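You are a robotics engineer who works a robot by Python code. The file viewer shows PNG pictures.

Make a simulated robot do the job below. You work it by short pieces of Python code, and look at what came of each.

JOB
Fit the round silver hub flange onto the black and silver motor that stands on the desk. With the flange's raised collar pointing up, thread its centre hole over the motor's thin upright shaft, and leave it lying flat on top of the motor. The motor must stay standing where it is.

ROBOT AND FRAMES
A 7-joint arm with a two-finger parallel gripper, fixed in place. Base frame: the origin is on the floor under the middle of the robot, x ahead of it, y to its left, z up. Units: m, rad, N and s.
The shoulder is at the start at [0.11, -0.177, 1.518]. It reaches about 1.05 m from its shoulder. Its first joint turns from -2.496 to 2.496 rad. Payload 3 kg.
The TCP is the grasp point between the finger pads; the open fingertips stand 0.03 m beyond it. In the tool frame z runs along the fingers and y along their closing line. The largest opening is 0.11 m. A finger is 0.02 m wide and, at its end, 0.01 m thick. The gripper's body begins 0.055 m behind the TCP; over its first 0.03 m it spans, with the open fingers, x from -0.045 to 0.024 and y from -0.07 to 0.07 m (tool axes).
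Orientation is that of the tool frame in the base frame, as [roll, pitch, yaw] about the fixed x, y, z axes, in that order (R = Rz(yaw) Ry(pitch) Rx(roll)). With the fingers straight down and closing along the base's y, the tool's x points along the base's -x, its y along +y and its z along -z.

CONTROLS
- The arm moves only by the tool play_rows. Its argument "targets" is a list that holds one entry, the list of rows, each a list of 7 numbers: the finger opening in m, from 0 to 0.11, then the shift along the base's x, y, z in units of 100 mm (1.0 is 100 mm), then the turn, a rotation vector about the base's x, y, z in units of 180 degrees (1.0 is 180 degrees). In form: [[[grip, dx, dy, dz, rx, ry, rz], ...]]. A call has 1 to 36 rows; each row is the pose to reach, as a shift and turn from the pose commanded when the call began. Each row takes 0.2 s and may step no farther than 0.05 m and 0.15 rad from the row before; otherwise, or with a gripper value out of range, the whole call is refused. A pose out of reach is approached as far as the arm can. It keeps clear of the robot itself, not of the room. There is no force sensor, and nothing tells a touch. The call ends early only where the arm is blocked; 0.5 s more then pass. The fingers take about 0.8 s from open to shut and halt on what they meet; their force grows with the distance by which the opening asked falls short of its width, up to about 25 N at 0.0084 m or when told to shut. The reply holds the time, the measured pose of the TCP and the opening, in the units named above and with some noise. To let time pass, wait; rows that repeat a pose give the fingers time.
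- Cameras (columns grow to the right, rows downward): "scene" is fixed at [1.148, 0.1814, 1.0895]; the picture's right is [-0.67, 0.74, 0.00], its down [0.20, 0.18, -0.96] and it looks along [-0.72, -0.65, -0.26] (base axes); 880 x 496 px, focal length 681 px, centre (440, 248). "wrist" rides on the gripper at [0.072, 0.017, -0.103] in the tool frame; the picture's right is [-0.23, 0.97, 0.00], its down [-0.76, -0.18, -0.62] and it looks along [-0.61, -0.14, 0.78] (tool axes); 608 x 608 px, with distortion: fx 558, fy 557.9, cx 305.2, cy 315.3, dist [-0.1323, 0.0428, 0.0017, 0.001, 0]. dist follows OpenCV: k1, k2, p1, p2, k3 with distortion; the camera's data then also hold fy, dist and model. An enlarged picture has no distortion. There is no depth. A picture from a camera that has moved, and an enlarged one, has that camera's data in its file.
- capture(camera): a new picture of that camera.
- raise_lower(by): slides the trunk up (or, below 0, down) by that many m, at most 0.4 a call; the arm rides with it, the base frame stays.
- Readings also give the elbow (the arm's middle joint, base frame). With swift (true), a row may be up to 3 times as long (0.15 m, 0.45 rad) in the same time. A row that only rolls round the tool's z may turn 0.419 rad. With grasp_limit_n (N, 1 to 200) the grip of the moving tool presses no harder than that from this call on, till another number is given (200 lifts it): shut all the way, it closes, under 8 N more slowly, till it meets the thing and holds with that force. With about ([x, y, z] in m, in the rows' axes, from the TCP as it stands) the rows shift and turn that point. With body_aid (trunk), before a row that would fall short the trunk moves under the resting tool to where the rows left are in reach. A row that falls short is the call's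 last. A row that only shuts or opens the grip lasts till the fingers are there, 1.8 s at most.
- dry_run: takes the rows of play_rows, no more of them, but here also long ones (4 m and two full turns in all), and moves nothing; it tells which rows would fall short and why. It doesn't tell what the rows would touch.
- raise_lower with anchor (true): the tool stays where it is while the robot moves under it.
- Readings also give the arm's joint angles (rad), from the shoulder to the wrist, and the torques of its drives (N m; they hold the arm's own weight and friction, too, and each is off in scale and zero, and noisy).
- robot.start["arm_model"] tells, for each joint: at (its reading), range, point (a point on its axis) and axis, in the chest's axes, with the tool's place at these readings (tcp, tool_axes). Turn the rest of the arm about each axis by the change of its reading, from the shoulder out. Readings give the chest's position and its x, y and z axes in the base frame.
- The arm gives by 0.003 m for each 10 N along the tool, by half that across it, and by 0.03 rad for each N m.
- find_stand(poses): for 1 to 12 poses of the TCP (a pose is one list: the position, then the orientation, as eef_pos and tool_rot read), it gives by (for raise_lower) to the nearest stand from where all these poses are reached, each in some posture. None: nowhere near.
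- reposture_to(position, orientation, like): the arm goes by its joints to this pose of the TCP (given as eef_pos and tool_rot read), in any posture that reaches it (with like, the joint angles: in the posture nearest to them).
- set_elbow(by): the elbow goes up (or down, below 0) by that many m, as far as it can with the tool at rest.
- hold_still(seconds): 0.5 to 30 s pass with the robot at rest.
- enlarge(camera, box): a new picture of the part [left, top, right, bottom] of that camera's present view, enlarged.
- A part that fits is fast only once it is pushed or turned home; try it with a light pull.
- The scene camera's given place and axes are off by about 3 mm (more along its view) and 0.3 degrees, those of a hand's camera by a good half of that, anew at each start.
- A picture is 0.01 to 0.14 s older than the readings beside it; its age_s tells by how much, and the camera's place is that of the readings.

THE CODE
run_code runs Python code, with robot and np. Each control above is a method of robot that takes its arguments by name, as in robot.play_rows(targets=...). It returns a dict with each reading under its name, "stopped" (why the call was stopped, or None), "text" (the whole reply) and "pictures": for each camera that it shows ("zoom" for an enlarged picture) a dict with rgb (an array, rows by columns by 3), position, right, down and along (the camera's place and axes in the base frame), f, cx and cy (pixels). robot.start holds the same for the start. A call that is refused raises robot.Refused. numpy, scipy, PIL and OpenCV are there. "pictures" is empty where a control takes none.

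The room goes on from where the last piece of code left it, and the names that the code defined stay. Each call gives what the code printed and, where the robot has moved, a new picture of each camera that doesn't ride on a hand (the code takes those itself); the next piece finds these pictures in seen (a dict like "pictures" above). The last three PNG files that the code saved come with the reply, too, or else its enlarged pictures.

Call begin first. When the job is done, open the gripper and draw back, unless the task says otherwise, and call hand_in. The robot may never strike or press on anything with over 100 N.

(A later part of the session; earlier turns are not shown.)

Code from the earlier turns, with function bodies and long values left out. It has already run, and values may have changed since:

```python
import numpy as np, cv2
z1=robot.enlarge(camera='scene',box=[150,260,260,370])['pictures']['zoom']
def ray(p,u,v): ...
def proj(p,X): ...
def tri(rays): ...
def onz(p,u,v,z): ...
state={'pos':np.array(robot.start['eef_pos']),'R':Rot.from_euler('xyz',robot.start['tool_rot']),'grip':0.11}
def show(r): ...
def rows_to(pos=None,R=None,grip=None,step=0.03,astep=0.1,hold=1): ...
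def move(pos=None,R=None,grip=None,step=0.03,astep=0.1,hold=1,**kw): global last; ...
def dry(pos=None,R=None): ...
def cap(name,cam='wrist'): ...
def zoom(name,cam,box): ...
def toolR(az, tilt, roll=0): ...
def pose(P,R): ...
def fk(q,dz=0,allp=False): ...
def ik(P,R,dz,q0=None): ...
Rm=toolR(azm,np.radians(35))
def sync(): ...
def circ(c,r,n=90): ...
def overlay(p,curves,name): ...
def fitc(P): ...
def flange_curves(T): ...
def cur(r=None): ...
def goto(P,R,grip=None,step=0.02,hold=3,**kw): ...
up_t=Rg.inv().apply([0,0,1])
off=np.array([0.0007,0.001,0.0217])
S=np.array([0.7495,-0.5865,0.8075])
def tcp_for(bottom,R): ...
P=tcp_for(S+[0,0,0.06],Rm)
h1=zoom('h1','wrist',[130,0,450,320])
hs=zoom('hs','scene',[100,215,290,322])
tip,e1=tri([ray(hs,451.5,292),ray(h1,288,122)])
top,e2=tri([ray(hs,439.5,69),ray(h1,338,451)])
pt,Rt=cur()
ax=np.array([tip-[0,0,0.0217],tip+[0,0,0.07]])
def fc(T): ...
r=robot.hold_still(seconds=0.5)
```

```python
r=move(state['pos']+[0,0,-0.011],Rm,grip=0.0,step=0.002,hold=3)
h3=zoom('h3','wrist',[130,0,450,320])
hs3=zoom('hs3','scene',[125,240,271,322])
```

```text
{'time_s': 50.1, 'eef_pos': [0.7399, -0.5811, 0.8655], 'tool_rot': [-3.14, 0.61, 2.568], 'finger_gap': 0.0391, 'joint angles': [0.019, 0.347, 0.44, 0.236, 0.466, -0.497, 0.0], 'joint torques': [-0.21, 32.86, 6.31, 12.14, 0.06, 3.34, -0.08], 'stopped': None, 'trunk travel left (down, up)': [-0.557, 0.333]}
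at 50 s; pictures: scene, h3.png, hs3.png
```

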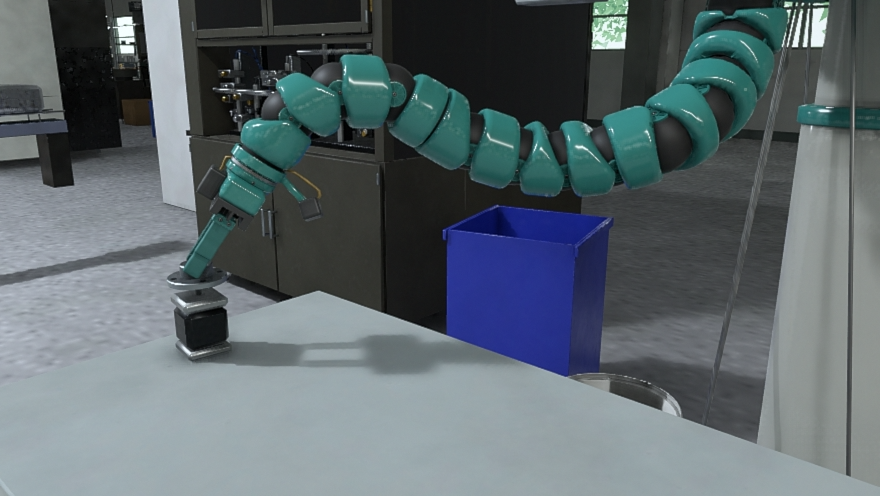

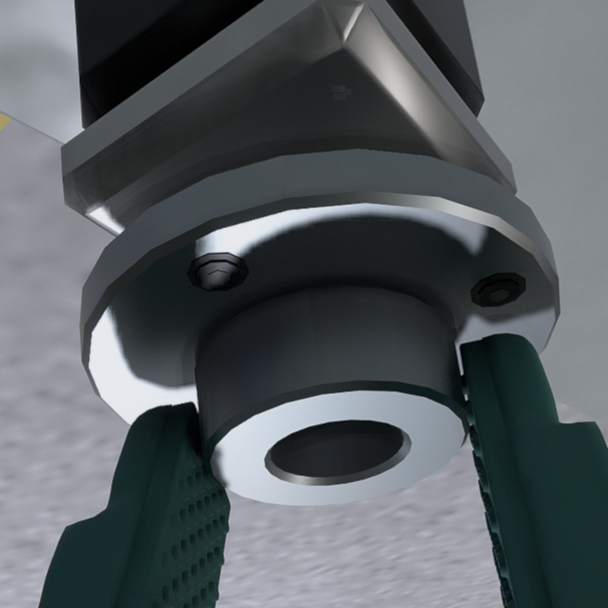

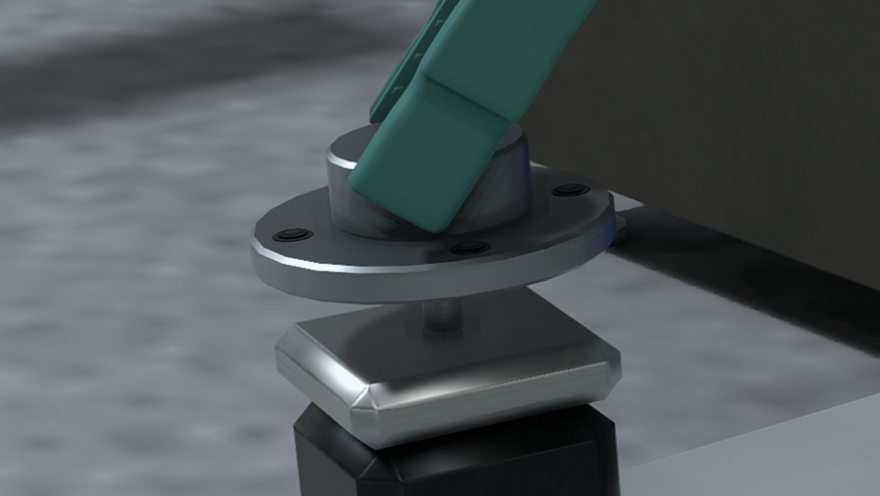

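```python
r=move(state['pos']+[0.0004,-0.0003,-0.012],Rm,grip=0.0,step=0.002,hold=3)
for i in range(7):
    if r['joint torques'][5]<1.9: break
    r=move(state['pos']+[0,0,-0.001],Rm,grip=0.0,step=0.002,hold=2)
h4=zoom('h4','wrist',[130,0,450,320])
hs4=zoom('hs4','scene',[125,240,271,322])
```

```text
{'time_s': 52.2, 'eef_pos': [0.7415, -0.5818, 0.8525], 'tool_rot': [-3.139, 0.609, 2.57], 'finger_gap': 0.0391, 'joint angles': [0.021, 0.342, 0.435, 0.232, 0.466, -0.489, 0.0], 'joint torques': [-0.09, 32.65, 6.57, 11.94, 0.02, 3.24, 0.03], 'stopped': None, 'trunk travel left (down, up)': [-0.557, 0.333]}
{'time_s': 53.1, 'eef_pos': [0.7408, -0.5813, 0.853], 'tool_rot': [-3.139, 0.609, 2.57], 'finger_gap': 0.0391, 'joint angles': [0.021, 0.342, 0.435, 0.232, 0.464, -0.487, 0.0], 'joint torques': [0.07, 32.84, 6.6, 11.95, 0.1, 3.36, -0.02], 'stopped': None, 'trunk travel left (down, up)': [-0.557, 0.333]}
{'time_s': 53.8, 'eef_pos': [0.7403, -0.5831, 0.8518], 'tool_rot': [-3.139, 0.609, 2.57], 'finger_gap': 0.0391, 'joint angles': [0.023, 0.342, 0.435, 0.232, 0.468, -0.487, 0.0], 'joint torques': [-0.14, 31.23, 6.15, 12.48, -0.02, 3.06, -0.1], 'stopped': None, 'trunk travel left (down, up)': [-0.557, 0.333]}
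{'time_s': 54.6, 'eef_pos': [0.7412, -0.5836, 0.8511], 'tool_rot': [-3.139, 0.609, 2.57], 'finger_gap': 0.0391, 'joint angles': [0.023, 0.342, 0.435, 0.232, 0.466, -0.487, 0.0], 'joint torques': [-0.28, 31.94, 6.8, 11.6, 0.11, 3.19, -0.04], 'stopped': None, 'trunk travel left (down, up)': [-0.557, 0.333]}
{'time_s': 55.4, 'eef_pos': [0.7402, -0.5829, 0.8493], 'tool_rot': [-3.139, 0.609, 2.57], 'finger_gap': 0.0391, 'joint angles': [0.023, 0.34, 0.435, 0.232, 0.466, -0.485, 0.0], 'joint torques': [0.25, 32.46, 6.53, 12.2, 0.12, 3.32, -0.04], 'stopped': None, 'trunk travel left (down, up)': [-0.557, 0.333]}
{'time_s': 56.2, 'eef_pos': [0.7402, -0.5819, 0.8478], 'tool_rot': [-3.139, 0.609, 2.57], 'finger_gap': 0.0391, 'joint angles': [0.023, 0.34, 0.433, 0.23, 0.466, -0.485, 0.0], 'joint torques': [-0.01, 32.19, 6.86, 11.89, 0.11, 3.18, -0.02], 'stopped': None, 'trunk travel left (down, up)': [-0.557, 0.333]}
{'time_s': 56.9, 'eef_pos': [0.7402, -0.5832, 0.8483], 'tool_rot': [-3.141, 0.612, 2.57], 'finger_gap': 0.0391, 'joint angles': [0.023, 0.339, 0.433, 0.232, 0.469, -0.483, 0.002], 'joint torques': [0.16, 32.9, 6.14, 8.31, 0.09, 2.82, -0.01], 'stopped': None, 'trunk travel left (down, up)': [-0.557, 0.333]}
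{'time_s': 57.6, 'eef_pos': [0.7397, -0.583, 0.8483], 'tool_rot': [-3.141, 0.612, 2.569], 'finger_gap': 0.0391, 'joint angles': [0.023, 0.339, 0.435, 0.232, 0.471, -0.483, 0.003], 'joint torques': [-0.37, 21.13, 4.43, 3.12, 0.12, -1.02, -0.06], 'stopped': None, 'trunk travel left (down, up)': [-0.557, 0.333]}
at 58 s; pictures: scene, h4.png, hs4.png
```

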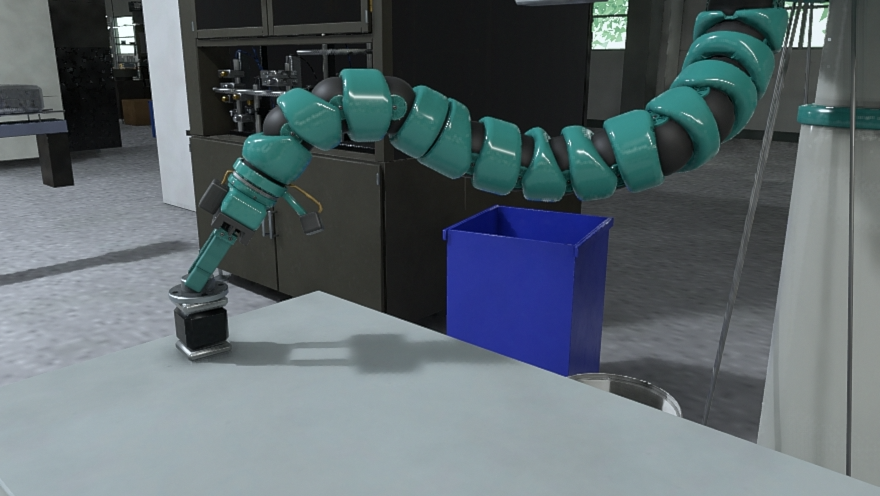

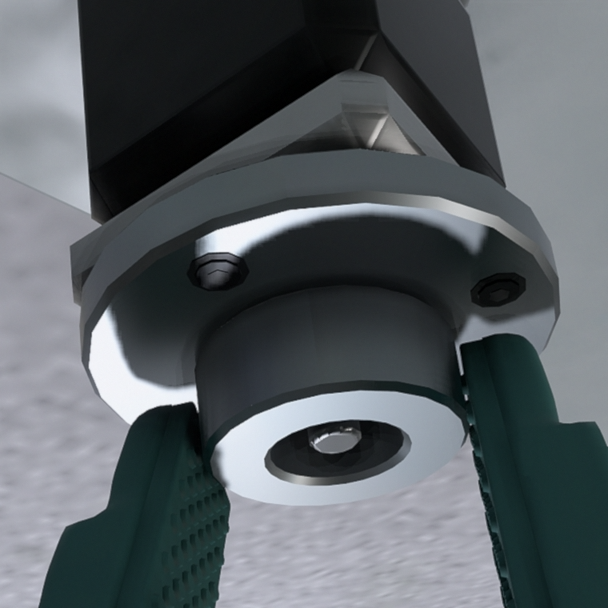

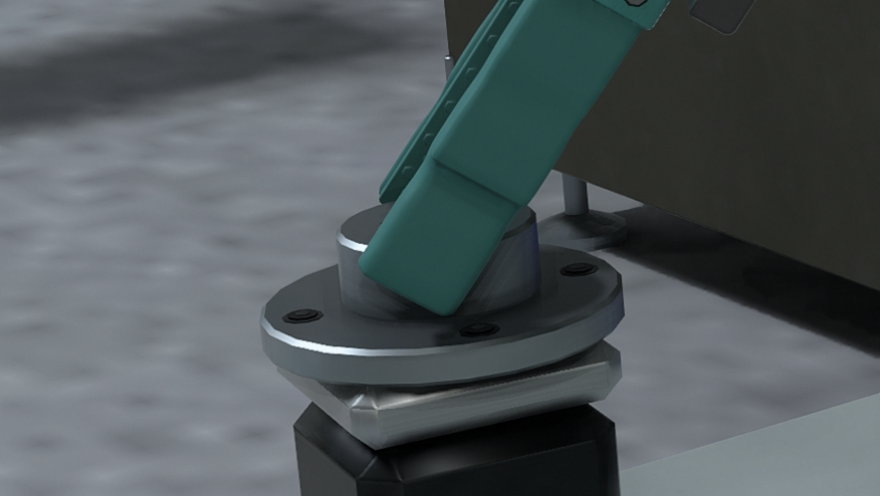

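```python
rows=[[g,0,0,0.005,0,0,0] for g in (0.036,0.04,0.046,0.052,0.06,0.07,0.08,0.08,0.08)]
r=robot.play_rows(targets=[rows]);last=r;show(r);state['grip']=0.08
h5=zoom('h5','wrist',[130,0,450,320])
assert r['finger_gap']>0.07
pt,Rt=cur()
r=goto(pt+[-0.008,0.005,0.04],Rm,grip=0.08,step=0.008,hold=0)
r=move(state['pos']+[-0.05,0.032,0.03],Rm,grip=0.11,step=0.015,hold=4)
c=proj(robot.capture(camera='wrist')['pictures']['wrist'],[0.749,-0.5865,0.815])[0];print(c)
h6=zoom('h6','wrist',[c[0]-110,max(0,c[1]-110),c[0]+110,max(0,c[1]-110)+220])
hs6=zoom('hs6','scene',[150,260,260,370])
```

```text
{'time_s': 61.2, 'eef_pos': [0.7406, -0.5828, 0.8481], 'tool_rot': [-3.139, 0.612, 2.569], 'finger_gap': 0.0803, 'joint angles': [0.023, 0.339, 0.433, 0.23, 0.468, -0.483, 0.002], 'joint torques': [-0.53, 23.81, 4.55, 5.04, 0.08, 0.58, -0.04], 'stopped': None, 'trunk travel left (down, up)': [-0.557, 0.333]}
{'time_s': 62.8, 'eef_pos': [0.7319, -0.5772, 0.888], 'tool_rot': [-3.139, 0.612, 2.569], 'finger_gap': 0.0803, 'joint angles': [0.028, 0.342, 0.454, 0.262, 0.497, -0.525, 0.03], 'joint torques': [0.13, 23.04, 5.11, 5.19, -0.09, 0.62, -0.06], 'stopped': None, 'trunk travel left (down, up)': [-0.557, 0.333]}
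{'time_s': 65.5, 'eef_pos': [0.683, -0.5452, 0.9188], 'tool_rot': [-3.138, 0.612, 2.57], 'finger_gap': 0.1098, 'joint angles': [0.141, 0.286, 0.504, 0.38, 0.742, -0.606, 0.253], 'joint torques': [-0.54, 22.43, 5.2, 3.39, -0.53, 0.89, -0.11], 'stopped': None, 'trunk travel left (down, up)': [-0.557, 0.333]}
[308.3928 114.3148]
at 65 s; pictures: scene, h5.png, h6.png, hs6.png
```

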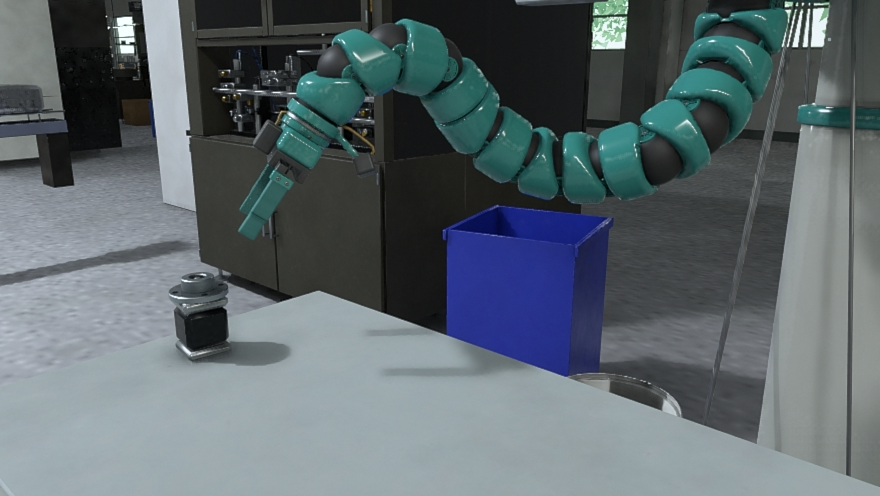

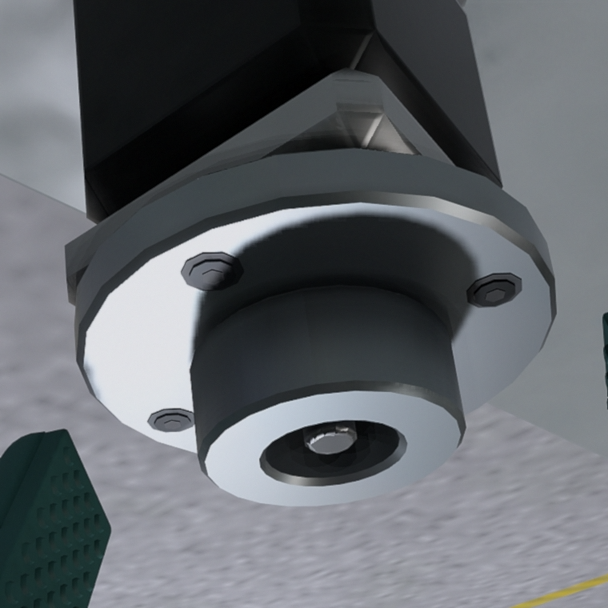

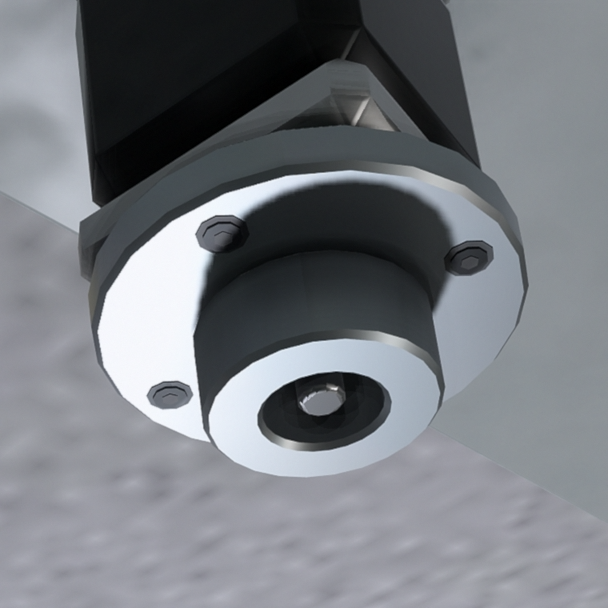

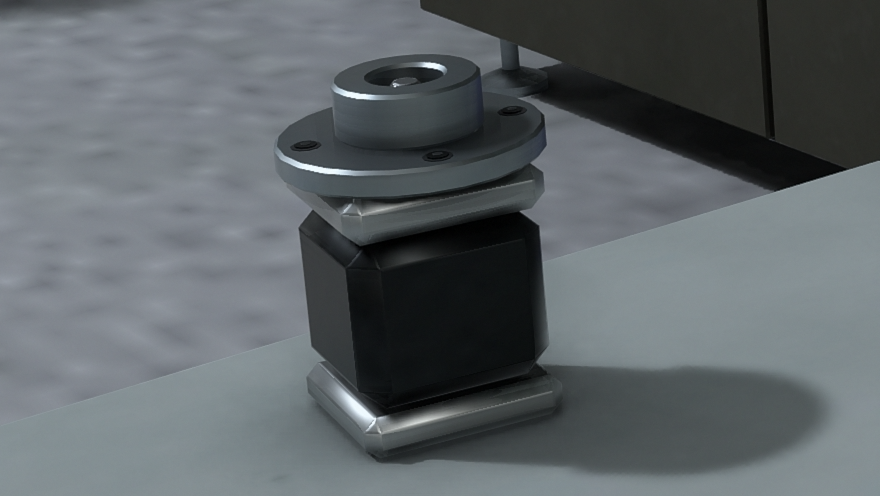

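```python
r=robot.hold_still(seconds=4);show(r)
hs7=zoom('hs7','scene',[150,260,260,370])
print('change while waiting',np.abs(hs7['rgb'].astype(int)-hs6['rgb']).mean())
print('motor body vs start',np.abs(hs7['rgb'][260:450,300:545].astype(int)-z1['rgb'][260:450,300:545]).mean())
T,e=tri([ray(hs6,406,74),ray(h6,324,411)]);t2,e=tri([ray(hs6,405,81),ray(h6,322,402)])
print('collar top',T,'shaft tip',t2,'flange bottom z',T[2]-0.024,'motor top z',t2[2]-0.0217)
```

```text
{'time_s': 69.5, 'eef_pos': [0.6833, -0.5454, 0.9193], 'tool_rot': [-3.138, 0.612, 2.57], 'finger_gap': 0.1098, 'joint angles': [0.14, 0.286, 0.504, 0.38, 0.742, -0.606, 0.251], 'joint torques': [-0.19, 22.82, 5.03, 3.13, -0.31, 0.54, -0.03], 'stopped': None, 'trunk travel left (down, up)': [-0.557, 0.333]}
change while waiting 0.8533808345552297
motor body vs start 0.9043895452918009
collar top [ 0.7494 -0.5858  0.8316] shaft tip [ 0.7497 -0.5861  0.8296] flange bottom z 0.8076446364256193 motor top z 0.8079308501399829
at 69 s; pictures: scene, hs7.png
```

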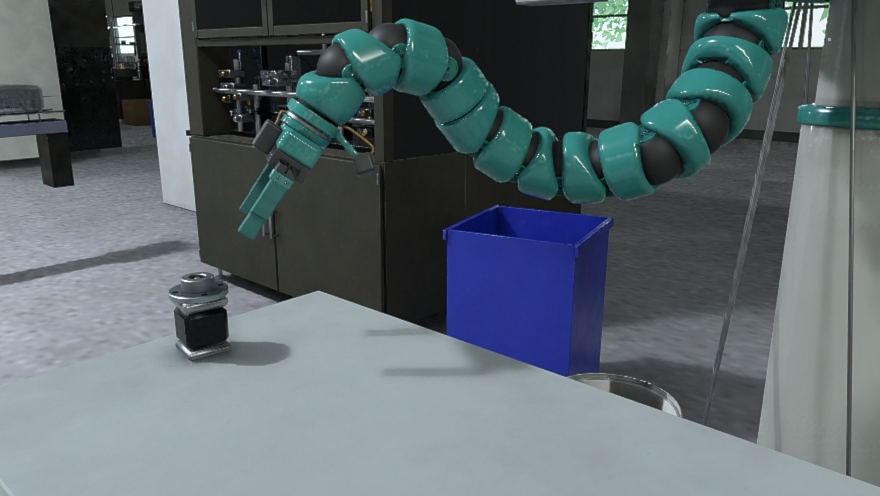

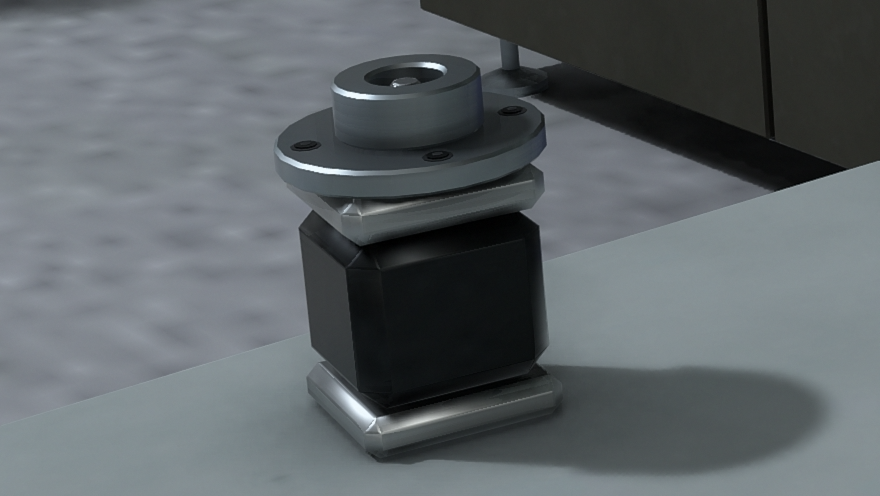

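Request:
hand_in()

```text
Handed in.
```

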